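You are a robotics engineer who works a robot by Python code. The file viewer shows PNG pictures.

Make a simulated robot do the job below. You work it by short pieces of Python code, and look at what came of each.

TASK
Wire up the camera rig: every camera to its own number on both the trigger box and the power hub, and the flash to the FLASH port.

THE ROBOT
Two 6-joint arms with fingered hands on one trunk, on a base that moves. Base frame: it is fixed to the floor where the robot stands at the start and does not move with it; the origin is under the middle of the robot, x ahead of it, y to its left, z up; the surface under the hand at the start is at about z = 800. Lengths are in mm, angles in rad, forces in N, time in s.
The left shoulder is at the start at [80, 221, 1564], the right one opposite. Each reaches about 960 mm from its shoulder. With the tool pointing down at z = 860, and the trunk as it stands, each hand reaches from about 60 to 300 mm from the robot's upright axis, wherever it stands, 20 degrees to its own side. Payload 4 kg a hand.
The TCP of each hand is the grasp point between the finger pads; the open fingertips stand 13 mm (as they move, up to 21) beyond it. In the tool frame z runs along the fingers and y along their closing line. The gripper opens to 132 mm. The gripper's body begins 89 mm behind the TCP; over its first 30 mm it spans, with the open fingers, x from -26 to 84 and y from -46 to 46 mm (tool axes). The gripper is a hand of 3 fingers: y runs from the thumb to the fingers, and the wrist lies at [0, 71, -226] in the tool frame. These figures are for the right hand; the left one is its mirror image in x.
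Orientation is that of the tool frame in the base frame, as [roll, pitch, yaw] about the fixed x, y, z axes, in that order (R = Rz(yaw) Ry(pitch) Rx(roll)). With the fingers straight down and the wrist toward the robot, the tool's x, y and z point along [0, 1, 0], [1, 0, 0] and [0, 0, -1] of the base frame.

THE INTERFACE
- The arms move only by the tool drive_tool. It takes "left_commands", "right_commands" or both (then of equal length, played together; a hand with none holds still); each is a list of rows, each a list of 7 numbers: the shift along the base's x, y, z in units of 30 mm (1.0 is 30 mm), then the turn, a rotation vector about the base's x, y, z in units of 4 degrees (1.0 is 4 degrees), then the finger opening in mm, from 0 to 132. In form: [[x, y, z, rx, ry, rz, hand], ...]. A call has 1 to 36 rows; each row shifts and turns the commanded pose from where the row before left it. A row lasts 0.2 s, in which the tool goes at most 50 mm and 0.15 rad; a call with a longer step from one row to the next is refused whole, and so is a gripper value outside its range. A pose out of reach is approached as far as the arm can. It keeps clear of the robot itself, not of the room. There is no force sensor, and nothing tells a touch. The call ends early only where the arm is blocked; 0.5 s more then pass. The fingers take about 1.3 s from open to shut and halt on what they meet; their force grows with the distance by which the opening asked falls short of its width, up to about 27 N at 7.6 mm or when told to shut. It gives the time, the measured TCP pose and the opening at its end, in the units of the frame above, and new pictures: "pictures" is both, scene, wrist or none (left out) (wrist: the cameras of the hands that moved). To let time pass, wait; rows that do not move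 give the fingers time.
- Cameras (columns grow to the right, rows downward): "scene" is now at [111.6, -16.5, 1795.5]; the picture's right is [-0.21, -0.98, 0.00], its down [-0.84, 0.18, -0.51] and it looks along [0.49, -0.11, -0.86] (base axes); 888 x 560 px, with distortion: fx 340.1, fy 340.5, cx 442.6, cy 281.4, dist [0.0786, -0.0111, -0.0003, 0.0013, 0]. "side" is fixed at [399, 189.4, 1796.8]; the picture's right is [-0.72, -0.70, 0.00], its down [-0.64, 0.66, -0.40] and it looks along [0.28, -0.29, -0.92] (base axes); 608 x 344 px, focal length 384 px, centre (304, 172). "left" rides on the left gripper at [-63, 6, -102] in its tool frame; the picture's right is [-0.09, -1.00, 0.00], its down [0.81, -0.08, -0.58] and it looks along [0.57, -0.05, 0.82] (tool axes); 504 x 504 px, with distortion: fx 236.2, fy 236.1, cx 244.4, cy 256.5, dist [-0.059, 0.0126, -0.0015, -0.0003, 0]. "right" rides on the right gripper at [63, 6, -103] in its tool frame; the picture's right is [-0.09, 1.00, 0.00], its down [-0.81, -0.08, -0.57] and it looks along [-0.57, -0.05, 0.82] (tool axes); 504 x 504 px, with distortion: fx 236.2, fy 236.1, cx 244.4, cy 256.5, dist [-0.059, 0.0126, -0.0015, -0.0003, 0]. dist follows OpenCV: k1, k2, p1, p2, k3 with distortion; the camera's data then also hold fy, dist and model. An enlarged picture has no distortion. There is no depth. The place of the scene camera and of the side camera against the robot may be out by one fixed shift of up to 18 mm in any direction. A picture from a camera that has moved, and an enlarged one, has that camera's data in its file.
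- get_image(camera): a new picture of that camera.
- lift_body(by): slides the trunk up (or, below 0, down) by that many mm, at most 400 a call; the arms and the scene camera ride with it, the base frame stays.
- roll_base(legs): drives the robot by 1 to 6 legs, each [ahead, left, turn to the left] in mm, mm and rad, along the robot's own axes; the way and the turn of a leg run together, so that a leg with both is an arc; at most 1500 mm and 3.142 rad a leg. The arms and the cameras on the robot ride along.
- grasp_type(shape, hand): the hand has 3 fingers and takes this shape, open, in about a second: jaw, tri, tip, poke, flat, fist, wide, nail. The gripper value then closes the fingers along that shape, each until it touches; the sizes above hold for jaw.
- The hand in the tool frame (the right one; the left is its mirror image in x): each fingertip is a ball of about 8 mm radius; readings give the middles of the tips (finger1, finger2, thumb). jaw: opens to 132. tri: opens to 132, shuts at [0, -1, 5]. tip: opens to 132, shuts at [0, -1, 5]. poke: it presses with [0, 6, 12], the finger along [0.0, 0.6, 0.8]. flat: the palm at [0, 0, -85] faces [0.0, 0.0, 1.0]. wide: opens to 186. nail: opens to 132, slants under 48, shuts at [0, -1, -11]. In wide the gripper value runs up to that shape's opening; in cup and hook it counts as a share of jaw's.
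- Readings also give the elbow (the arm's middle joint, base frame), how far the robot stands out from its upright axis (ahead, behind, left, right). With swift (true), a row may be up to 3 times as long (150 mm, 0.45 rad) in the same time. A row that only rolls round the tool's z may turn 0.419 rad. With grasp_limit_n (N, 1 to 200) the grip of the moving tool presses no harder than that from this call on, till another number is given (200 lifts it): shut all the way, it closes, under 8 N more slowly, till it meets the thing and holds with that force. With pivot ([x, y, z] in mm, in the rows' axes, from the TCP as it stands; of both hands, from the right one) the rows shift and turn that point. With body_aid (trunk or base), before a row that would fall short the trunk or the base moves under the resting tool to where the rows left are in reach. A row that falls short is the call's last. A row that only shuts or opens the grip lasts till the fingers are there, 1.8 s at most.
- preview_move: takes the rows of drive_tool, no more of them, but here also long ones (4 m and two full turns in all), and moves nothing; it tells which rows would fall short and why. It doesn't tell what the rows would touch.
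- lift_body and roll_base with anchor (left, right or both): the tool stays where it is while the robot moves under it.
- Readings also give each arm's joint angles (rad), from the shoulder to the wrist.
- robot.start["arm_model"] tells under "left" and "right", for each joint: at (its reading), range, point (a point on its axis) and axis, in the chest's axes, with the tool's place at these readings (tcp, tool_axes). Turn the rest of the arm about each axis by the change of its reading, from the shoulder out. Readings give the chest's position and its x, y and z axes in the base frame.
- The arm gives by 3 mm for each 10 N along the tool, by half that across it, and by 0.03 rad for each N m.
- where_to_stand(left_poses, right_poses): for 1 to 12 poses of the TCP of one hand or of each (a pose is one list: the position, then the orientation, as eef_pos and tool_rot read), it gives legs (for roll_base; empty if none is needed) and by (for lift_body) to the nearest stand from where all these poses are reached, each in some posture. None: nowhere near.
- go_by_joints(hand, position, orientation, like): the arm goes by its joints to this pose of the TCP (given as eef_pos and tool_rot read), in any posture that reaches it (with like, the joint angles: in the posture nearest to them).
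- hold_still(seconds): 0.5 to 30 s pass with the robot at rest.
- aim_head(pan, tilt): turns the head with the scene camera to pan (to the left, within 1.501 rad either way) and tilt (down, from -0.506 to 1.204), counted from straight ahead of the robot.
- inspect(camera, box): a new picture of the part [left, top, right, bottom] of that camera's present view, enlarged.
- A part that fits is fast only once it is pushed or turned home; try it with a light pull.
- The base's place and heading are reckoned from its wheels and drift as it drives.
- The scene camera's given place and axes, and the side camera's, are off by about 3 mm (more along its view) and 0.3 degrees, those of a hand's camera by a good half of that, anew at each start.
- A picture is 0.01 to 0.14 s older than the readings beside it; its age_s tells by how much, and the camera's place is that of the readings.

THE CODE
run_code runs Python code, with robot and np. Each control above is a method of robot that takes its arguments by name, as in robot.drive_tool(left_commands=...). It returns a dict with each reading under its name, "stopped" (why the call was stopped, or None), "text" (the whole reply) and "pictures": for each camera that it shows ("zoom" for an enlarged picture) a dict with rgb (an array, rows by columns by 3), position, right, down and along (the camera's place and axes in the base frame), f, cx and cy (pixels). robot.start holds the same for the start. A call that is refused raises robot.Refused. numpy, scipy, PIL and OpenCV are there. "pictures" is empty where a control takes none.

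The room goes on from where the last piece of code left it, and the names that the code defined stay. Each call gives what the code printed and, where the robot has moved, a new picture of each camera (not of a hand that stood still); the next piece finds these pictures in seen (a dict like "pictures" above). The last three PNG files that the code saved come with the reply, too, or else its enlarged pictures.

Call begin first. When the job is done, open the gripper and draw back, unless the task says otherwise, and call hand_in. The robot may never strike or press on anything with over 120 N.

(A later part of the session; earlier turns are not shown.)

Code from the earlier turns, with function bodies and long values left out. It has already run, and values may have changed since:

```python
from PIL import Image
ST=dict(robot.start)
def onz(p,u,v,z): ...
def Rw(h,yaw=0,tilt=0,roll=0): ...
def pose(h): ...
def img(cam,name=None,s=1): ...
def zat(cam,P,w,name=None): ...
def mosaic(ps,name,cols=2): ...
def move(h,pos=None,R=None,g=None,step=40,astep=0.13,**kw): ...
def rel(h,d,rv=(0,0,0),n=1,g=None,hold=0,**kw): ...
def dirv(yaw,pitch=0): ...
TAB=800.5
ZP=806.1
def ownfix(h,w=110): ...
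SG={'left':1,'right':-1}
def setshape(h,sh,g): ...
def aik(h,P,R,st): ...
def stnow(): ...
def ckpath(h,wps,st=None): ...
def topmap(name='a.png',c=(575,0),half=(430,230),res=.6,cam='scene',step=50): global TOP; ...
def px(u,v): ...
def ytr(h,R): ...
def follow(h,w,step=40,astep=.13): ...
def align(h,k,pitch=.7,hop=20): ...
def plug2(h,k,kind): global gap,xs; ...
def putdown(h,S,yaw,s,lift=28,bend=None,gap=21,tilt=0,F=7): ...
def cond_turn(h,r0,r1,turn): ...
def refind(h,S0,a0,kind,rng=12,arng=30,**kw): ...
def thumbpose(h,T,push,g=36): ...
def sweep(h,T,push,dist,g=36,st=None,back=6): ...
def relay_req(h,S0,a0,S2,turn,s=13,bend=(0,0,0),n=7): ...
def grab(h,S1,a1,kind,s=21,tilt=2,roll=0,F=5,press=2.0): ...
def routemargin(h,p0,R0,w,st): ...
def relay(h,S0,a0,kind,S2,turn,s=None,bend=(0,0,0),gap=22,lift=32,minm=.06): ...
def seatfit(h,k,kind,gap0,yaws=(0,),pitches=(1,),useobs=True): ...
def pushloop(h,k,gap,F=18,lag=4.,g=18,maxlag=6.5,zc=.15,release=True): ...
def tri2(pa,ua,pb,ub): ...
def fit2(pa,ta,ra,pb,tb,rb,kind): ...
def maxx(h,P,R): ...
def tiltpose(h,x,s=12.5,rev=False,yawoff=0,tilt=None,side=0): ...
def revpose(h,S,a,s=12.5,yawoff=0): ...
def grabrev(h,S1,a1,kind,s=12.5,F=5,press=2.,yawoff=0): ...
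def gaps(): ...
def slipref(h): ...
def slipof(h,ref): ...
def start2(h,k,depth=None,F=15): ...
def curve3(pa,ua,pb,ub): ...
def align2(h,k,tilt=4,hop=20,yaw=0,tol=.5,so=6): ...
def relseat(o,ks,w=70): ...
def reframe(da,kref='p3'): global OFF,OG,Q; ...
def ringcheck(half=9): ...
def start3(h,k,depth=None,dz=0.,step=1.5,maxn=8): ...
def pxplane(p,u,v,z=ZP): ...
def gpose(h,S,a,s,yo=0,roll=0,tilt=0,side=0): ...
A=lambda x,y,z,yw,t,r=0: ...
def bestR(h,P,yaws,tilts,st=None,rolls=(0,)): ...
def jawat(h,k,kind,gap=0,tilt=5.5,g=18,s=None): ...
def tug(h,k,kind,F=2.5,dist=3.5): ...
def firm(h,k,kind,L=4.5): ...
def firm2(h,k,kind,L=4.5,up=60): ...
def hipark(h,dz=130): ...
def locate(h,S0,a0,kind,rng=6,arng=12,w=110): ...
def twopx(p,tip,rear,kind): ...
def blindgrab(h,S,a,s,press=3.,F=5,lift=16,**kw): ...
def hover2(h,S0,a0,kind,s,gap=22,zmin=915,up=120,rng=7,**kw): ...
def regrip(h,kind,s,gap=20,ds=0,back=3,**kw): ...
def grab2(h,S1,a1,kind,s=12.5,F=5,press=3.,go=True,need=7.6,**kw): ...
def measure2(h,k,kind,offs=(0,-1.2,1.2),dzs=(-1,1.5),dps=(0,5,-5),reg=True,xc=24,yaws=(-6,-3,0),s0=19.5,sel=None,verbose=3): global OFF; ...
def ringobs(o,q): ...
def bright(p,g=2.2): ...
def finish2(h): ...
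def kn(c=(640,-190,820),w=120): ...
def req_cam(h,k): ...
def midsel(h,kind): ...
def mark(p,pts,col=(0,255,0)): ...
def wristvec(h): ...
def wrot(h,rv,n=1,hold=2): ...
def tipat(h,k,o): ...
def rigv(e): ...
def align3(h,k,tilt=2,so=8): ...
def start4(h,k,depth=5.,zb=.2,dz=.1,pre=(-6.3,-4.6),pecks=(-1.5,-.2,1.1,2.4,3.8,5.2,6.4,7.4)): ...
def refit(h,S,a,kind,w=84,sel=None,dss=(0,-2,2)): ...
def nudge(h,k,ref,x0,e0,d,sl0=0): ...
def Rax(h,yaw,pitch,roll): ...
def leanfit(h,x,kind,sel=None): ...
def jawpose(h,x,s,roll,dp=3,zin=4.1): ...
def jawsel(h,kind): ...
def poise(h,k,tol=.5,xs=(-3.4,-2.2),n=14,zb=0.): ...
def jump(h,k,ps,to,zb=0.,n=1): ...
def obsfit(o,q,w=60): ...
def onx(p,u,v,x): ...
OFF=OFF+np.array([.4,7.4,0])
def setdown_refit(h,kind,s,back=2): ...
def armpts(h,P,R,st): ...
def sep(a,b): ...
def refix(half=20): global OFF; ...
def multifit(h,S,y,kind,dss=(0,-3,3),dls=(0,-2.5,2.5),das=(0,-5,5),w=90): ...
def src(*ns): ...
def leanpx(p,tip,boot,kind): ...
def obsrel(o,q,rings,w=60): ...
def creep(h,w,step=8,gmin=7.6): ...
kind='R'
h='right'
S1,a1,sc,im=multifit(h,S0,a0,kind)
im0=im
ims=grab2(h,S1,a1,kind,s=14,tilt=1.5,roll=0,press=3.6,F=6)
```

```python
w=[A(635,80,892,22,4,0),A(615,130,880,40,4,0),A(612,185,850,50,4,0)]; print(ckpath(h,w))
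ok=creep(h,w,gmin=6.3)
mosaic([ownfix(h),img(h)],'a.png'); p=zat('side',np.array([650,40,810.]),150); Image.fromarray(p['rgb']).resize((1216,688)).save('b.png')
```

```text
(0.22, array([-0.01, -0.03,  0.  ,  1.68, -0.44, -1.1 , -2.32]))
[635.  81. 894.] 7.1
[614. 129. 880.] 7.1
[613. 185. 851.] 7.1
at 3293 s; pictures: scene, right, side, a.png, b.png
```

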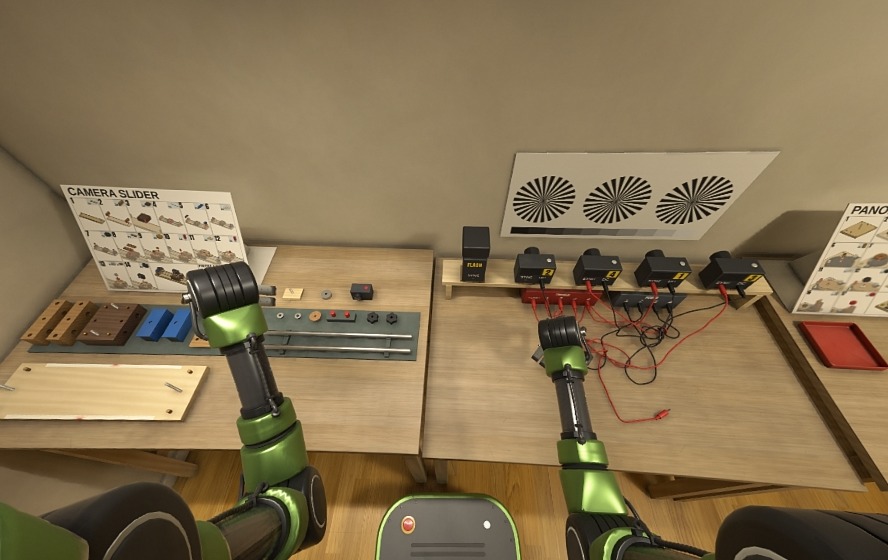

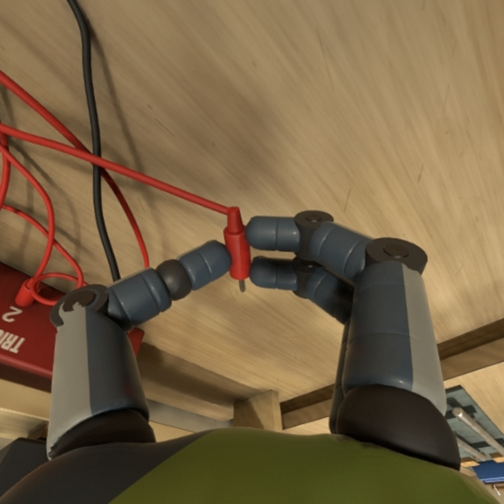

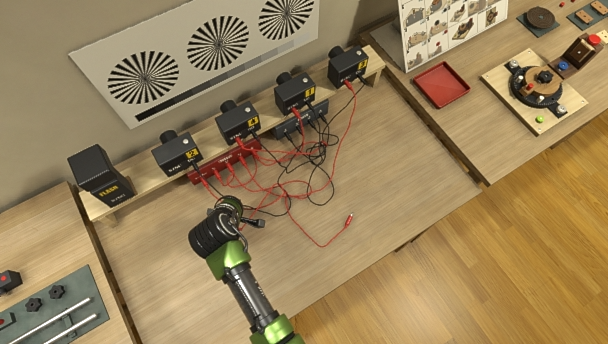

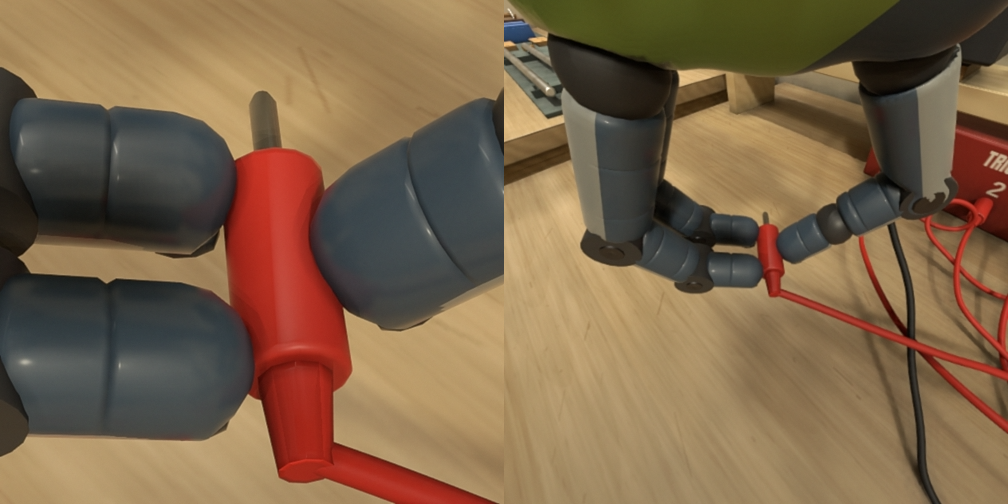

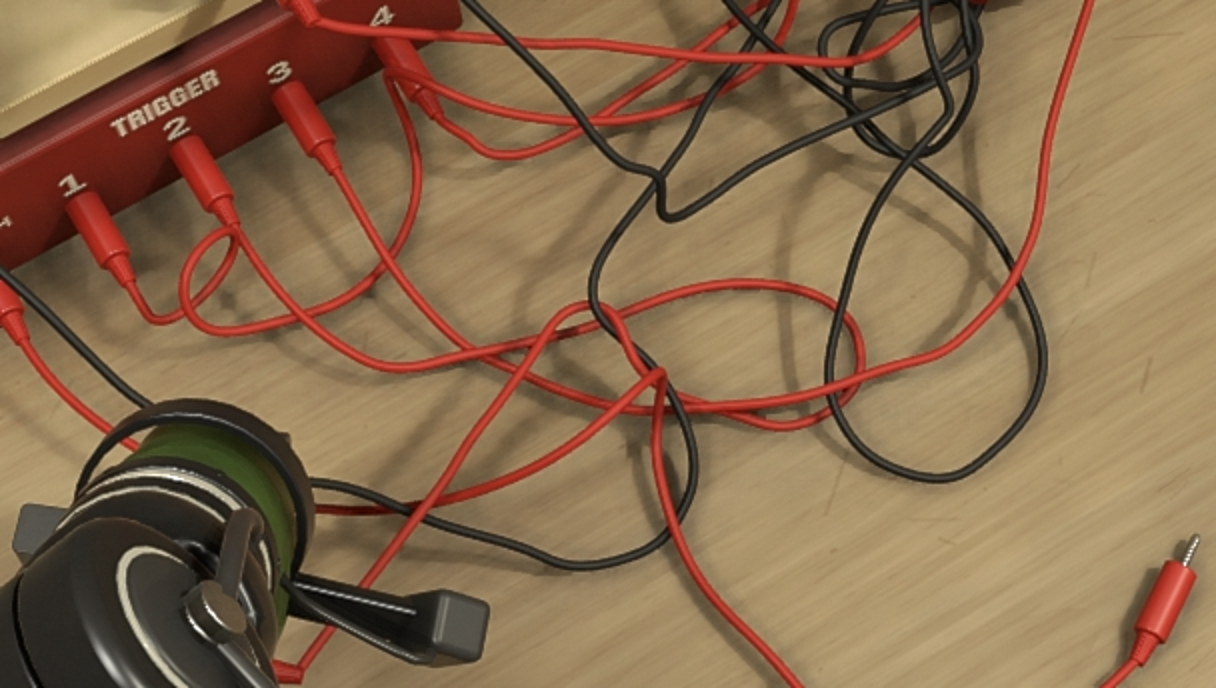

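```python
w=[A(620,225,820,55,3,0),A(630,265,815,58,2,0),A(640,305,815,58,2,0)]; print(ckpath(h,w))
ok=creep(h,w,gmin=6.3)
mosaic([ownfix(h),img(h)],'a.png'); p=zat('side',np.array([650,60,810.]),170); Image.fromarray(p['rgb']).resize((1216,688)).save('b.png')
```

```text
(0.23, array([-0.29,  0.1 ,  0.  ,  1.44, -0.55, -1.09, -2.13]))
[620. 226. 819.] 7.1
[630. 265. 815.] 6.8
[640. 303. 816.] 0.0
stop
at 3299 s; pictures: scene, right, side, a.png, b.png
```

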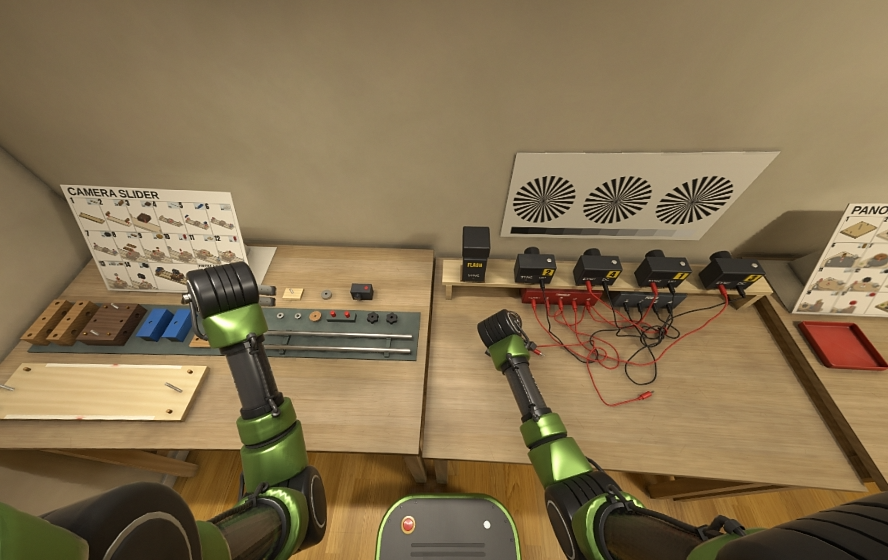

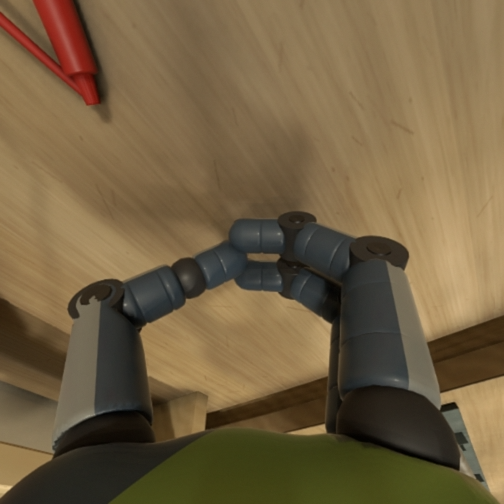

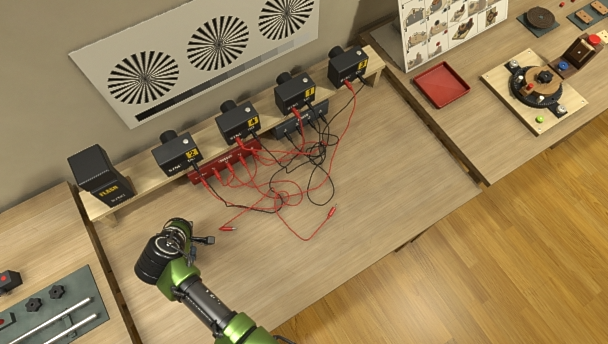

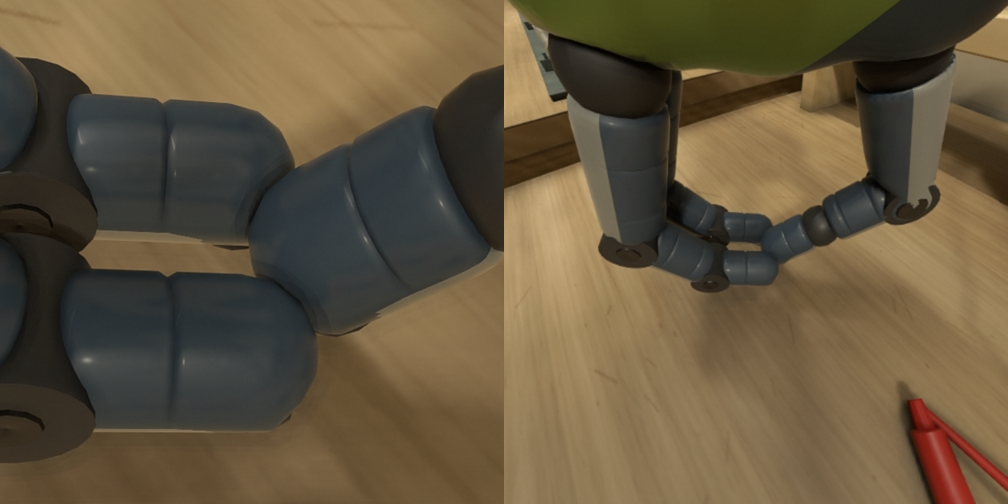

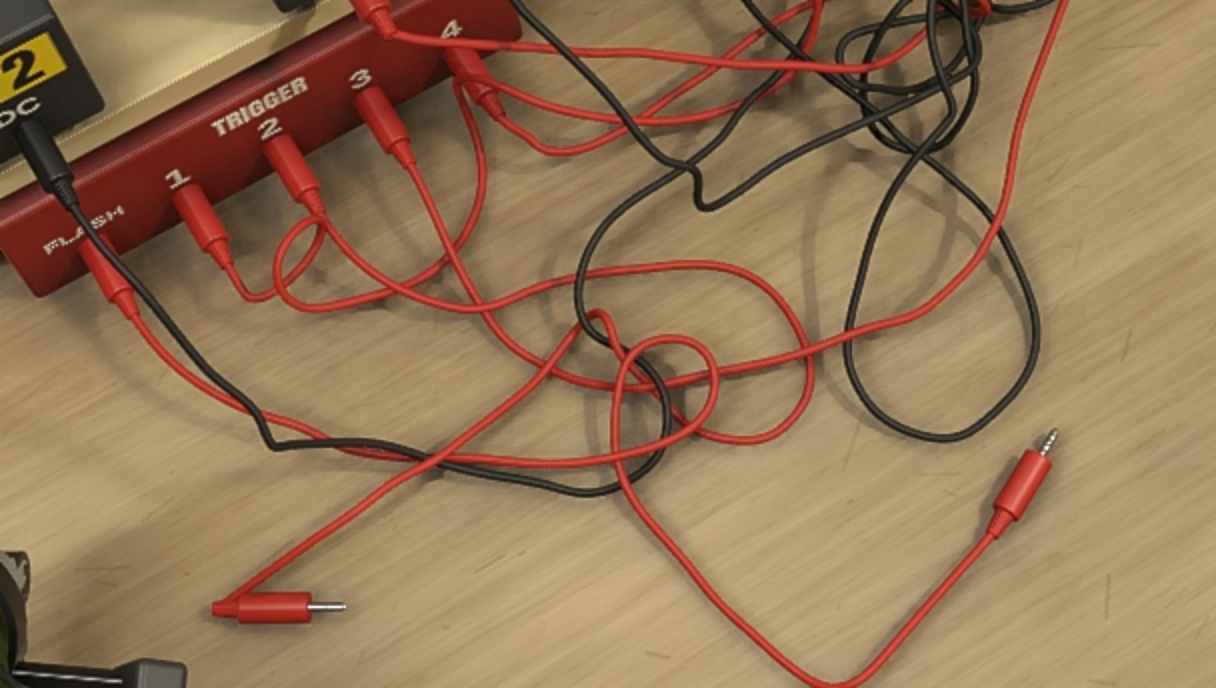

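```python
move(h,np.array([620,380,930.]),Rw(h,40,20,0),g=20)
topmap('a.png',c=(620,80),half=(220,180),res=.33,step=25)
```

```text
at 3303 s; pictures: scene, right, side, a.png
```

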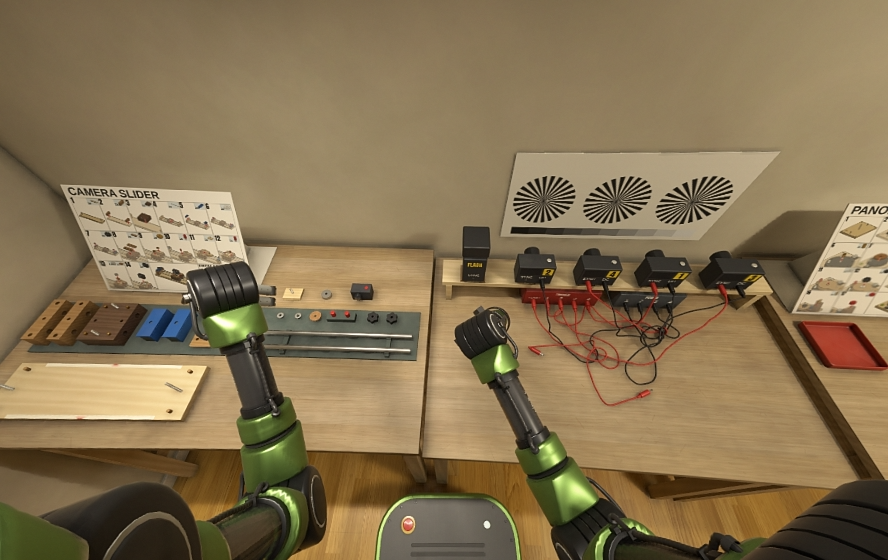

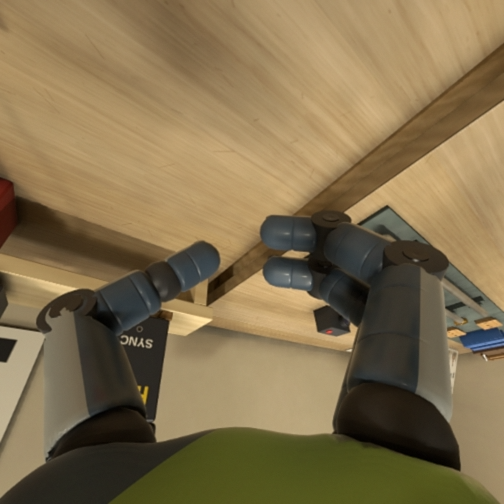

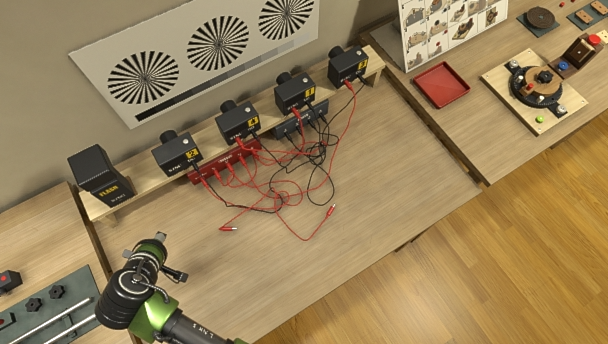

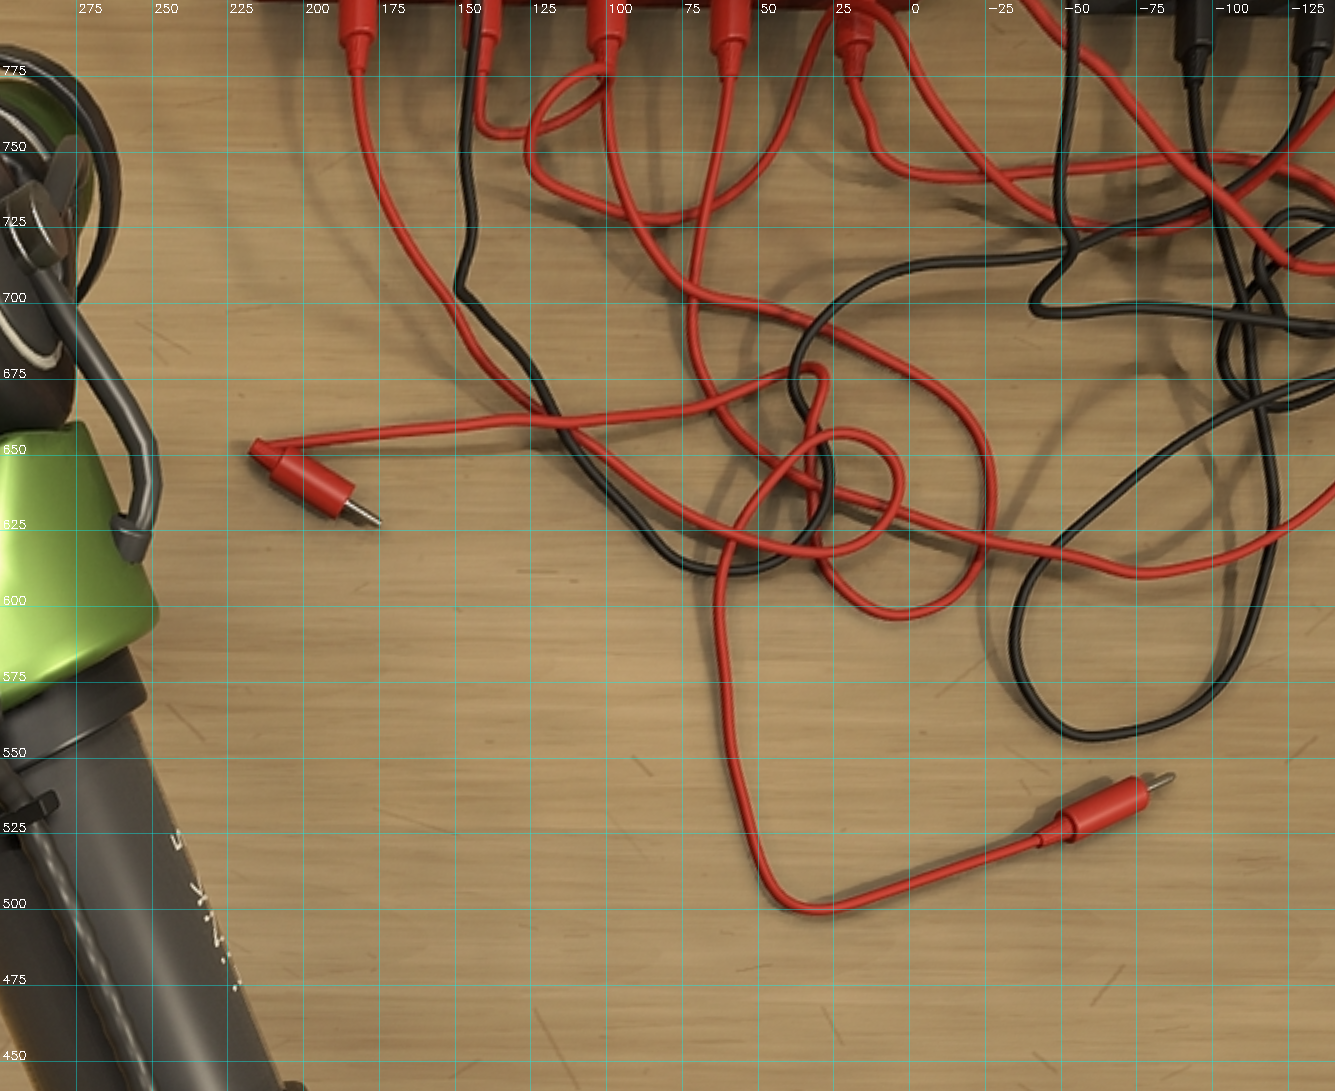

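```python
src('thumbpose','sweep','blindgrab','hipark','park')
print(SG, ytr(h,pose(h)[1]))
```

```text
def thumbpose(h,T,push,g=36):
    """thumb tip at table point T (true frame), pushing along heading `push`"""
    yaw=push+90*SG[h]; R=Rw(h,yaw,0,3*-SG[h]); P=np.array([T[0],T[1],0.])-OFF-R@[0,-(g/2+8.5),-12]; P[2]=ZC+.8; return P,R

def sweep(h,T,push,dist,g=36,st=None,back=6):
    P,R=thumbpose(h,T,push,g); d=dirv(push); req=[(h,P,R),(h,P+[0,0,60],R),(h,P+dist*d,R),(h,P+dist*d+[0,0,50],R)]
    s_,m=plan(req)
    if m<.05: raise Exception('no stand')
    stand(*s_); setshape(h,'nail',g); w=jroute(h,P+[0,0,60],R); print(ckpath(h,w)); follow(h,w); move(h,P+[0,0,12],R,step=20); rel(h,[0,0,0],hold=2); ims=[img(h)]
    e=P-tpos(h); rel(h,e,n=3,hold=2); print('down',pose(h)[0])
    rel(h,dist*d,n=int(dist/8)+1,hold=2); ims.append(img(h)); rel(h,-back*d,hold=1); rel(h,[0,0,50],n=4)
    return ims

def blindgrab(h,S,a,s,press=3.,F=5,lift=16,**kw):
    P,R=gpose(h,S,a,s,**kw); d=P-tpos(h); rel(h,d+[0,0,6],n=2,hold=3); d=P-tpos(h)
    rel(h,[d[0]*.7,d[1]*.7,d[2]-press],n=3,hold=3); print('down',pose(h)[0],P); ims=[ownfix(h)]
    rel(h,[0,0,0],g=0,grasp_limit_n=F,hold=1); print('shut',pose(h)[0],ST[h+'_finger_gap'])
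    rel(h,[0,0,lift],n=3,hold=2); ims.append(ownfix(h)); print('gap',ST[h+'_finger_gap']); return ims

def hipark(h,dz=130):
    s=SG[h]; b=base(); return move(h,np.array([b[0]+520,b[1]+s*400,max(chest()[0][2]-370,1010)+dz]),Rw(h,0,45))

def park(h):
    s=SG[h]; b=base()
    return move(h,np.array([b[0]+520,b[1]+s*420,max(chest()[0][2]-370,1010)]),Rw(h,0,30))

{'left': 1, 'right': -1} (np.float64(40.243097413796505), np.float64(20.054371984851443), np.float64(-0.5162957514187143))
at 3303 s; pictures: none, as the robot has not moved
```

```python
setshape(h,'jaw',110); rel(h,[0,0,0],hold=3); th=np.array(ST['right_fingertips'][2]); print(ST['right_fingertips'])
def postpose(T,yaw,z=TAB+9.5,tilt=0,roll=8):
    R=Rw(h,yaw,tilt,roll); return np.array([T[0],T[1],z])-OFF*[1,1,0]-R@th,R
P,R=postpose((641.5,170),55); print(P,aik(h,P,R,stnow())[0],[(P+R@np.array(t))[2] for t in ST['right_fingertips']])
w=[(P+[-25,25,90],R),(P+[-4,4,35],R)]; print(ckpath(h,w+[(P,R)]))
follow(h,w,step=25); rel(h,[0,0,0],hold=2)
pp=img(h); T=P+R@th; z1=zat(h,T,150); mosaic([mark(z1,[T,T-[0,0,4]]),pp],'a.png')
```

```text
[[12.6, 62.8, 5.6], [-11.7, 62.4, 5.6], [-0.1, -64.5, 4.7]]
[587.22 204.87 823.63] 0.24578482427988135 [np.float64(826.8254944903489), np.float64(826.7698252499649), np.float64(810.0)]
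(0.2, array([-0.03, -0.  ,  0.  ,  1.61, -0.35, -1.17, -2.43]))
at 3310 s; pictures: scene, right, side, a.png
```

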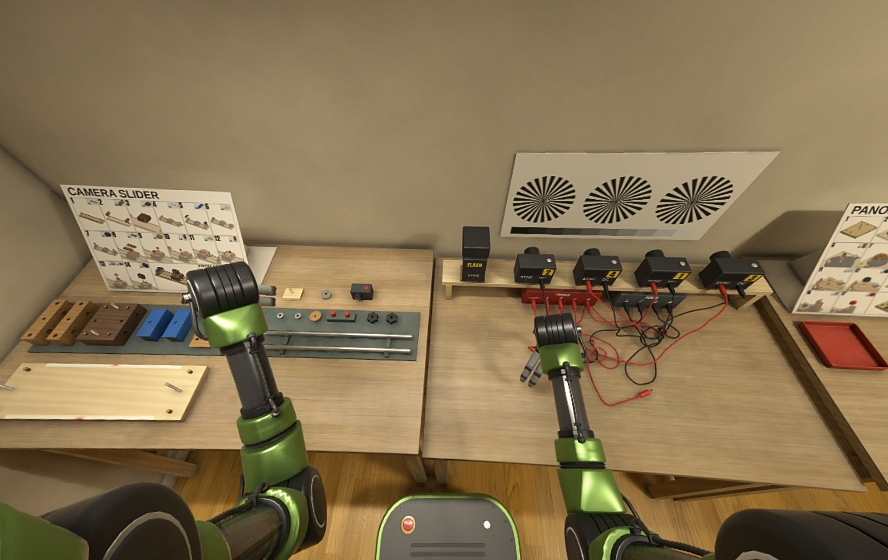

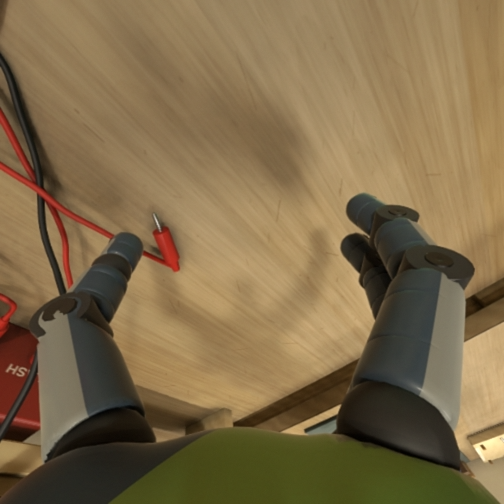

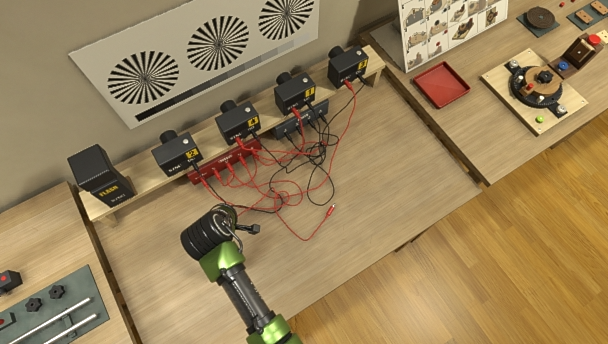

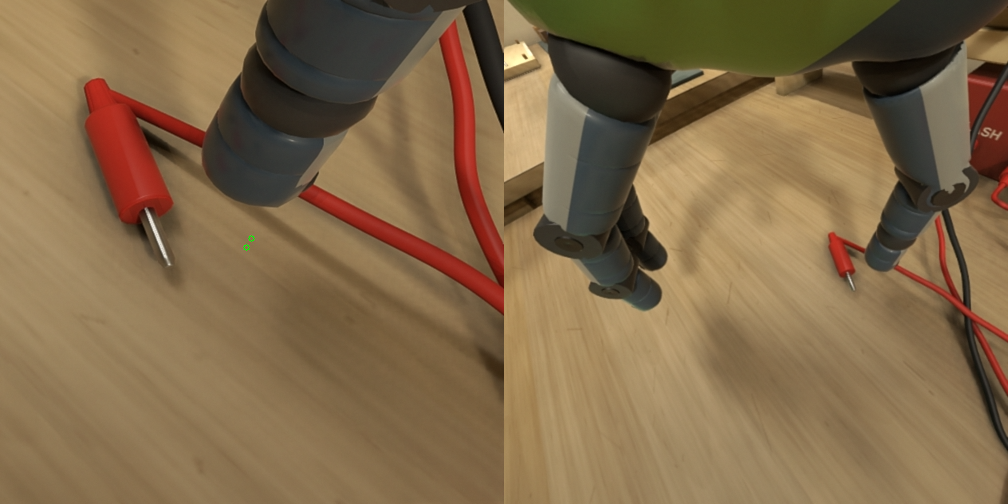

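```python
tipw=onz(z1,169,264,ZP); bootw=onz(z1,96,85,ZP); print(tipw,bootw,T)
def post_to(T2,n=None):
    d=np.r_[T2[:2],TAB+9.8]-(pose(h)[0]+pose(h)[1]@th); rel(h,d,n=n or max(2,int(np.linalg.norm(d)/8)+1),hold=2)
u=(tipw-bootw)[:2]; ang=np.degrees(np.arctan2(u[1],u[0])); print(ang)
arc=lambda a,r,c: c[:2]+r*dirv(a)[:2]
T0=arc(ang+21,43,bootw); print(T0)
rel(h,np.r_[T0,TAB+22]-(pose(h)[0]+pose(h)[1]@th),n=3,hold=2); post_to(T0)
ims=[zat(h,T,170)]
for a_,r_ in [(ang+5,36),(ang-15,35),(ang-35,36),(ang-55,38)]: post_to(arc(a_,r_,bootw))
ims.append(zat(h,bootw+[-25,0,0],200)); mosaic(ims,'a.png'); print(pose(h)[0]+pose(h)[1]@th)
```

```text
[624.89 176.98 806.1 ] [650.7  218.37 806.1 ] [639.06 168.69 810.  ]
-121.94470280203369
[642.53 176.15]
[613.01 214.89 810.67]
at 3316 s; pictures: scene, right, side, a.png
```

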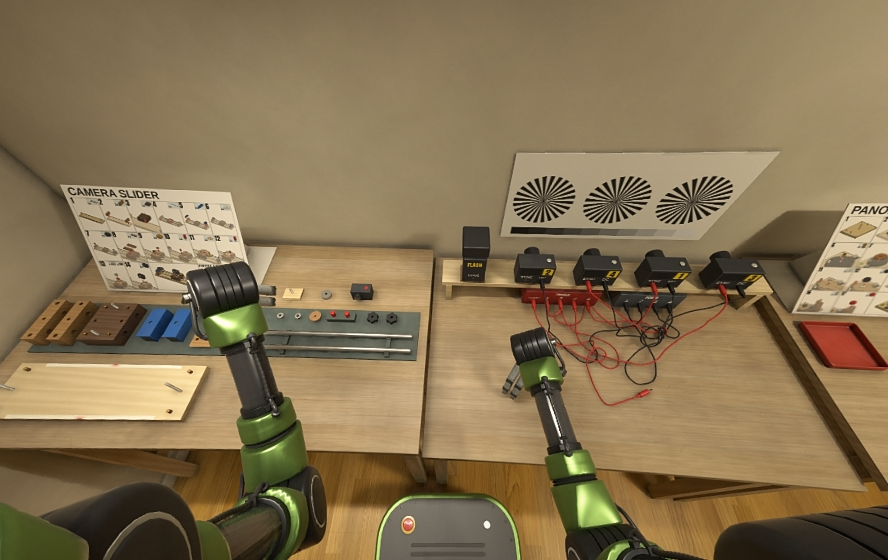

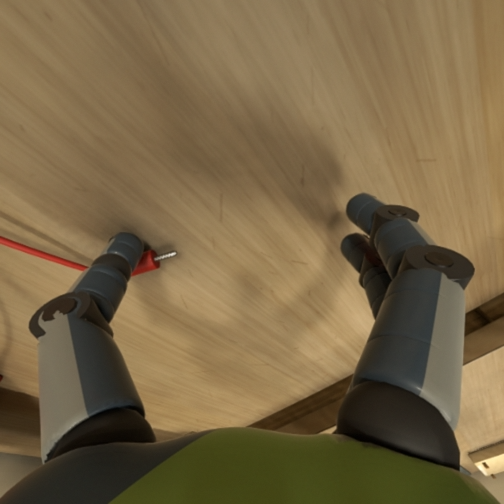

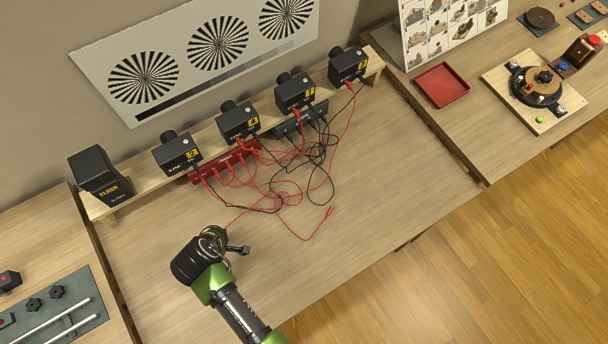

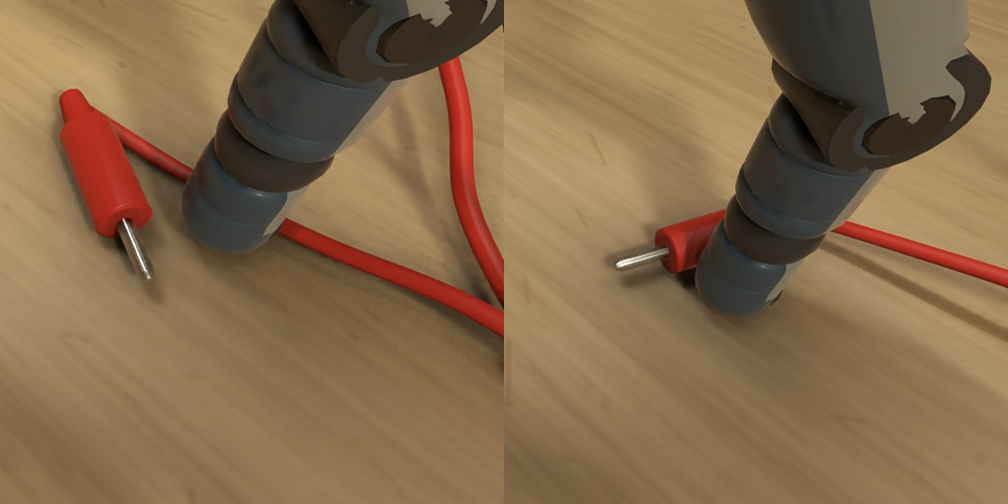

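```python
z2=ims[1]; tp_=onz(z2,114,264,ZP); sh=onz(z2,165,251,ZP); u=(tp_-sh)/np.linalg.norm(tp_-sh); ang=np.degrees(np.arctan2(u[1],u[0])); bootw=tp_-50*u; print(tp_,ang,bootw)
for da in (10,-5,-20,-35,-48): post_to(arc(ang+da,34,bootw))
im1=zat(h,bootw+[0,20,0],200)
rel(h,[-8,-3,0],n=1,hold=1); rel(h,[0,0,60],n=4); move(h,np.array([600,380,930.]),Rw(h,40,20,0),g=30)
mosaic([im1],'b.png'); topmap('a.png',c=(620,110),half=(220,150),res=.33,step=25)
```

```text
[599.99 237.57 806.1 ] 151.4663422512 [643.92 213.69 806.1 ]
at 3324 s; pictures: scene, right, side, b.png, a.png
```

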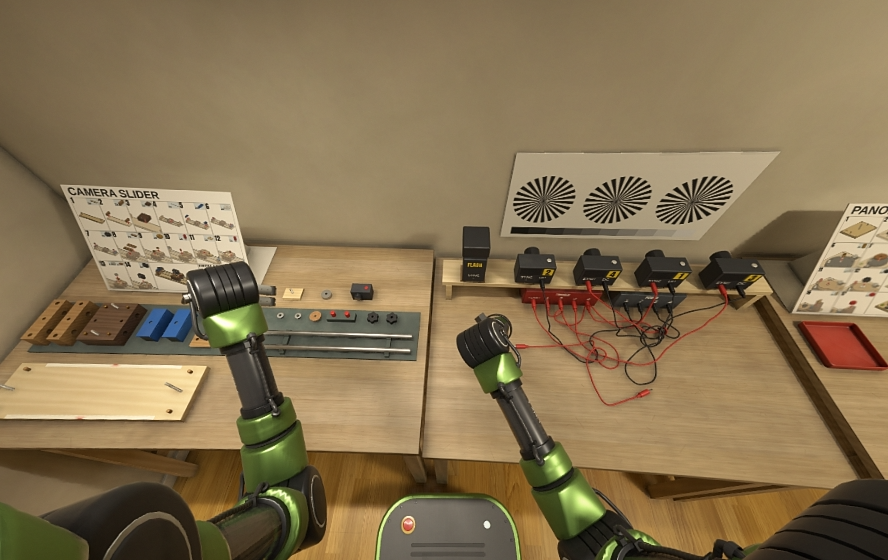

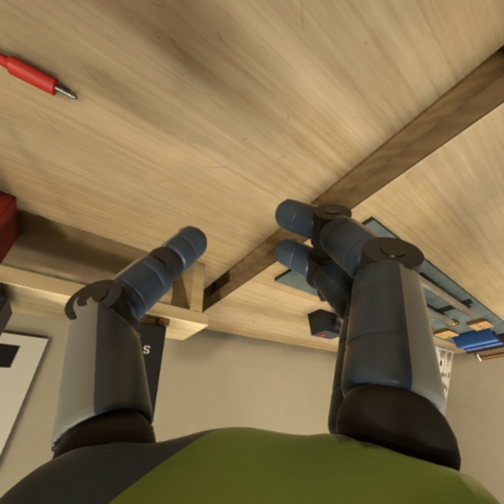

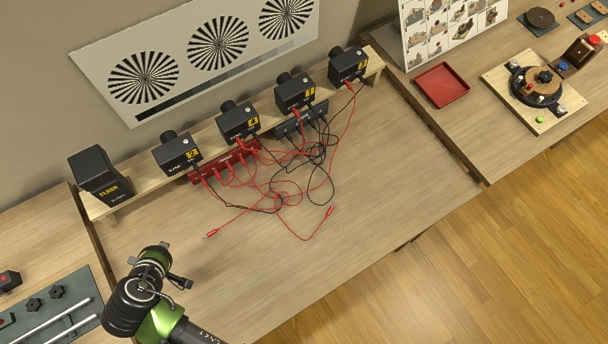

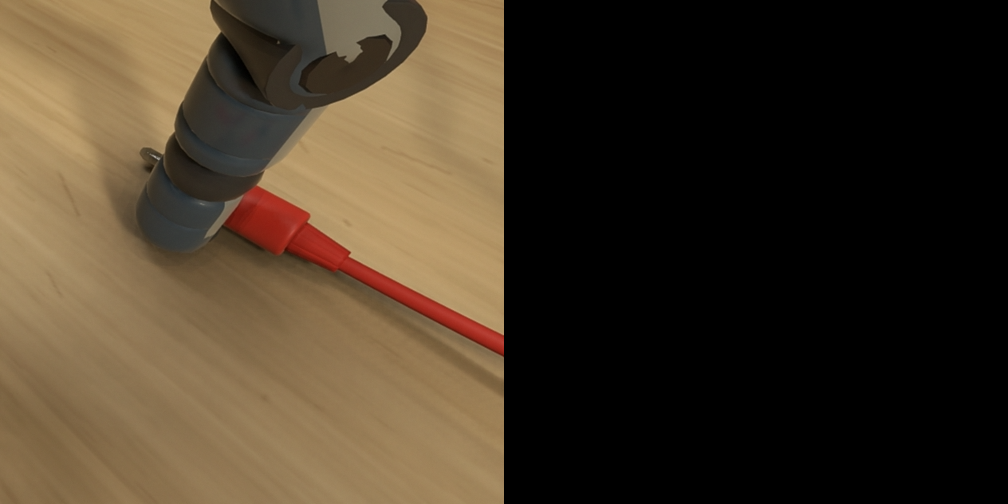

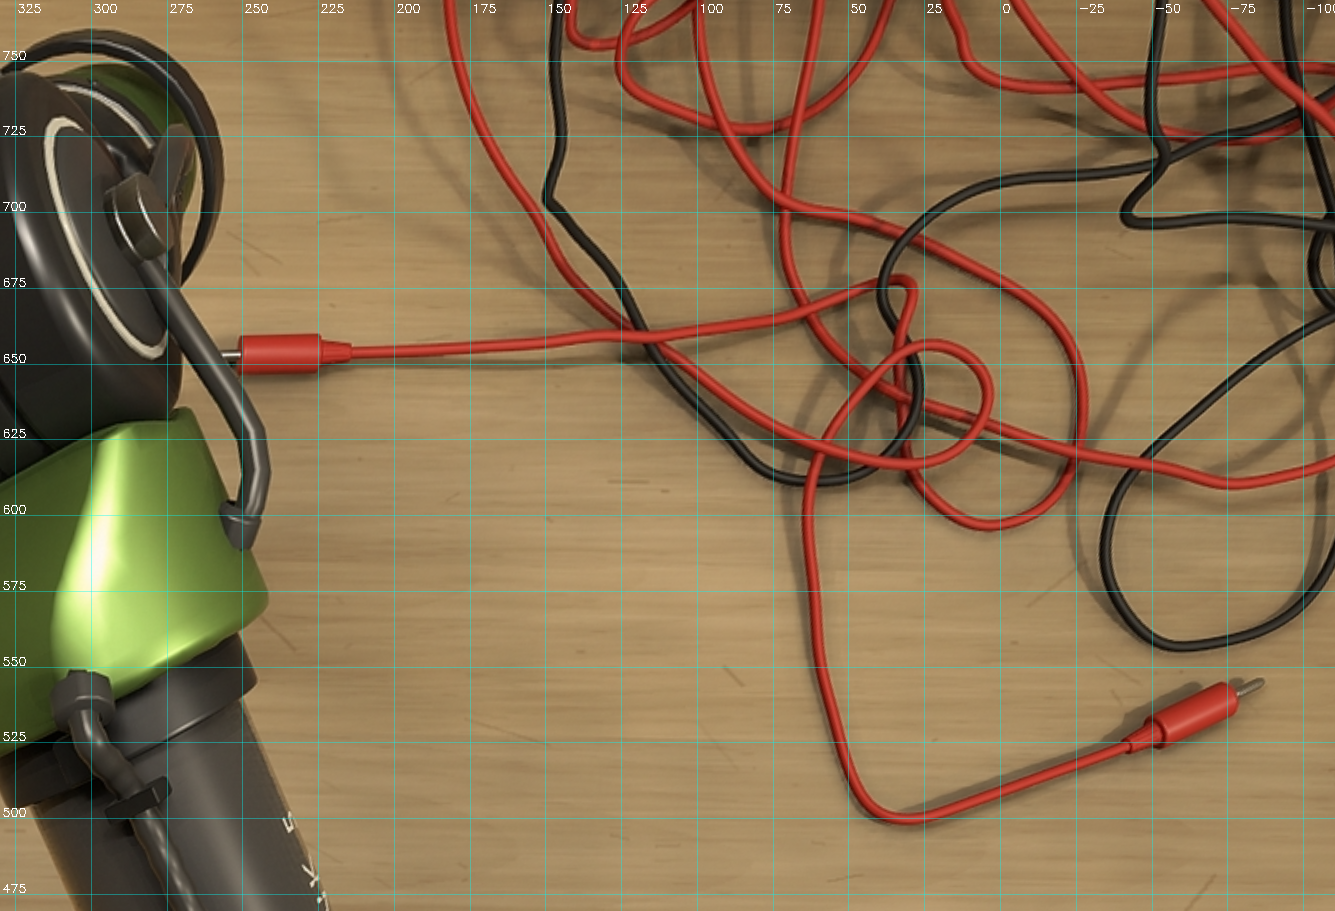

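```python
S0=np.array([653,251,ZP])-OFF; a0=91
for h_ in ('right','left'):
    P,R=gpose(h_,S0,a0,14,tilt=1.5)
    for cz in (1420,1460,1500):
        st=np.r_[stnow()[:2],cz]
        print(h_,cz,[round(float(aik(h_,a,b,st)[0]),2) for a,b in [(P,R),(P+[0,0,40],R),(P+[0,60,15],R),(P+[0,130,15],R),(P+[0,130,0],Rw(h_,50,2,0))]],aik(h_,P,R,st)[1])
```

```text
right 1420 [-0.12, -0.12, 0.06, 0.26, 0.46] [-0.03  0.05  0.    1.57  0.01 -0.89 -3.12]
right 1460 [-0.12, -0.12, 0.08, 0.3, 0.47] [-0.03  0.06  0.    1.44  0.01 -0.77 -3.12]
right 1500 [-0.13, -0.12, 0.1, 0.35, 0.36] [-0.03  0.09  0.    1.28  0.02 -0.65 -3.13]
left 1420 [-0.6, -0.51, -0.41, -0.26, -0.29] None
left 1460 [-0.71, -0.6, -0.52, -0.37, -0.4] None
left 1500 [-0.81, -0.71, -0.63, -0.48, -0.52] None
at 3324 s; pictures: none, as the robot has not moved
```

```python
h='right'; P,R=gpose(h,S0,a0,14,tilt=1.5,yo=-12); print(aik(h,P,R,stnow()))
setshape(h,'nail',24); w=[(P+[-10,60,80],Rw(h,65,8,0)),(P+[0,15,50],R),(P+[0,0,34],R)]; print(ckpath(h,w+[(P,R)])); follow(h,w,step=25); rel(h,[0,0,0],hold=2)
S1,a1,sc,im=multifit(h,S0,a0,kind); mosaic([im,img(h)],'a.png')
```

```text
(np.float64(0.22797738230282505), array([-0.07,  0.06,  0.  ,  1.43, -0.22, -0.8 , -2.77]))
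(0.2, array([-0.07,  0.06,  0.  ,  1.43, -0.22, -0.8 , -2.77]))
fit [650.63 252.44 806.1   90.48   0.  ] 1.23
at 3331 s; pictures: scene, right, side, a.png
```

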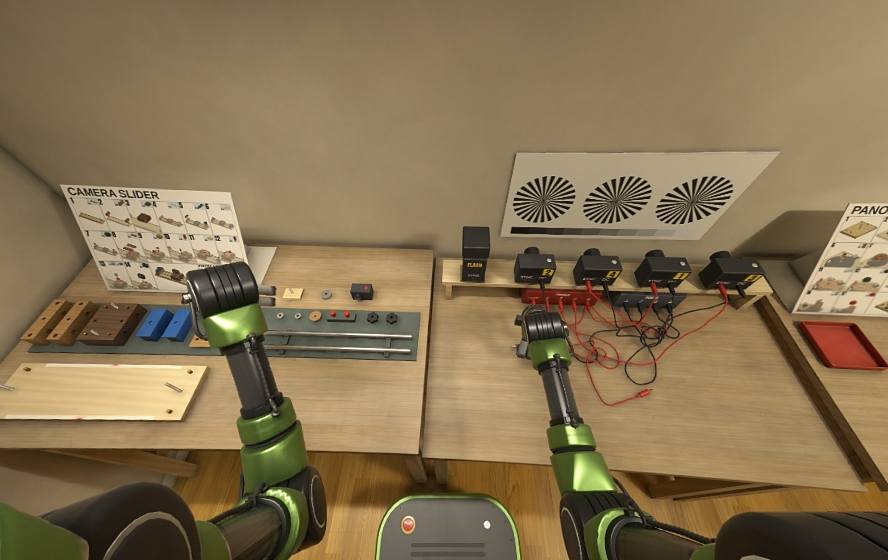

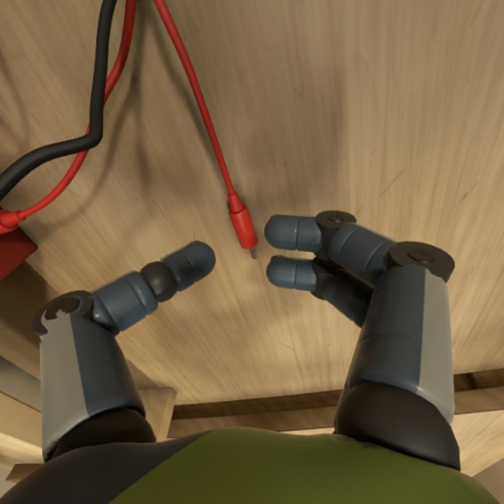

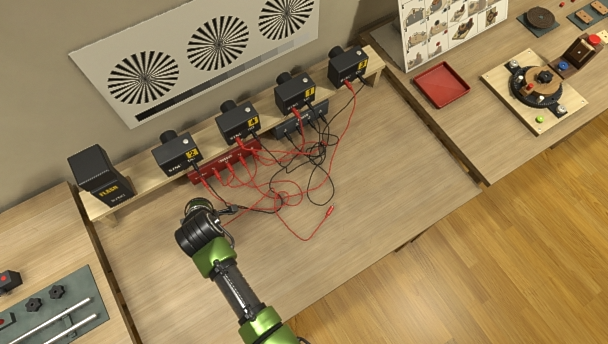

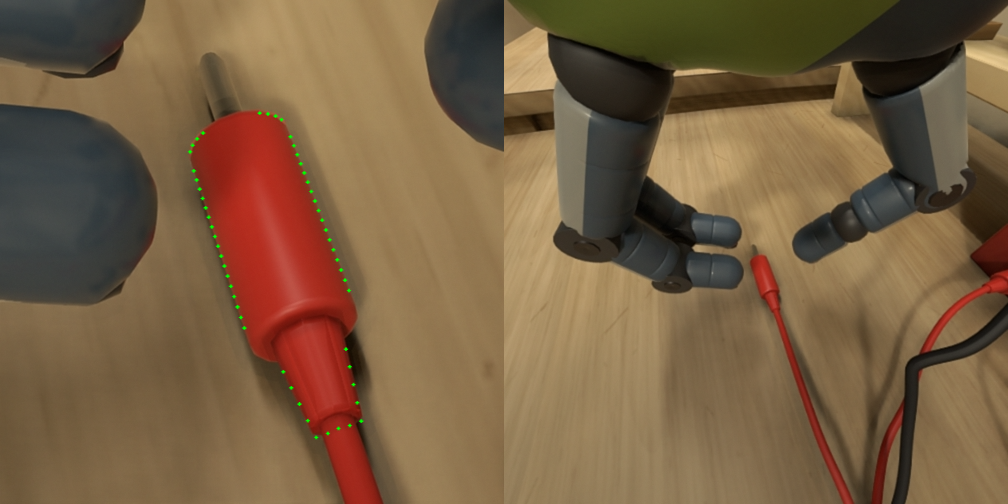

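```python
ims=grab2(h,S1,a1,kind,s=13.5,tilt=1.5,roll=0,yo=-7,press=3.7,F=6.5); mosaic(ims,'b.png',3)
if ST[h+'_finger_gap']>7.5:
    p0=pose(h)[0]; w=[A(p0[0],p0[1]+25*i,808,84+i,1.5,-1.5) for i in range(1,5)]; print(ckpath(h,w)); creep(h,w,gmin=7.0,step=6)
p=zat('side',np.array([650,60,810.]),170); Image.fromarray(p['rgb']).resize((1216,688)).save('a.png')
```

```text
grab [650.73 253.47 806.1 ] 90.5 0.98 0.92 [ -0.92   0.56 -14.69]
grab [650.81 251.88 806.1 ] 90.6 1.0 0.93 [ 0.01 -0.96 -6.55]
down [651.48 239.22 798.  ]
shut [651.46 239.31 798.  ] 8.5
gap 8.9
(0.11, array([-0.29,  0.1 ,  0.  ,  1.41, -0.27, -0.83, -2.7 ]))
[650. 265. 808.] 8.8
[651. 287. 808.] 8.9
[649. 314. 808.] 0.0
stop
at 3341 s; pictures: scene, right, side, b.png, a.png
```

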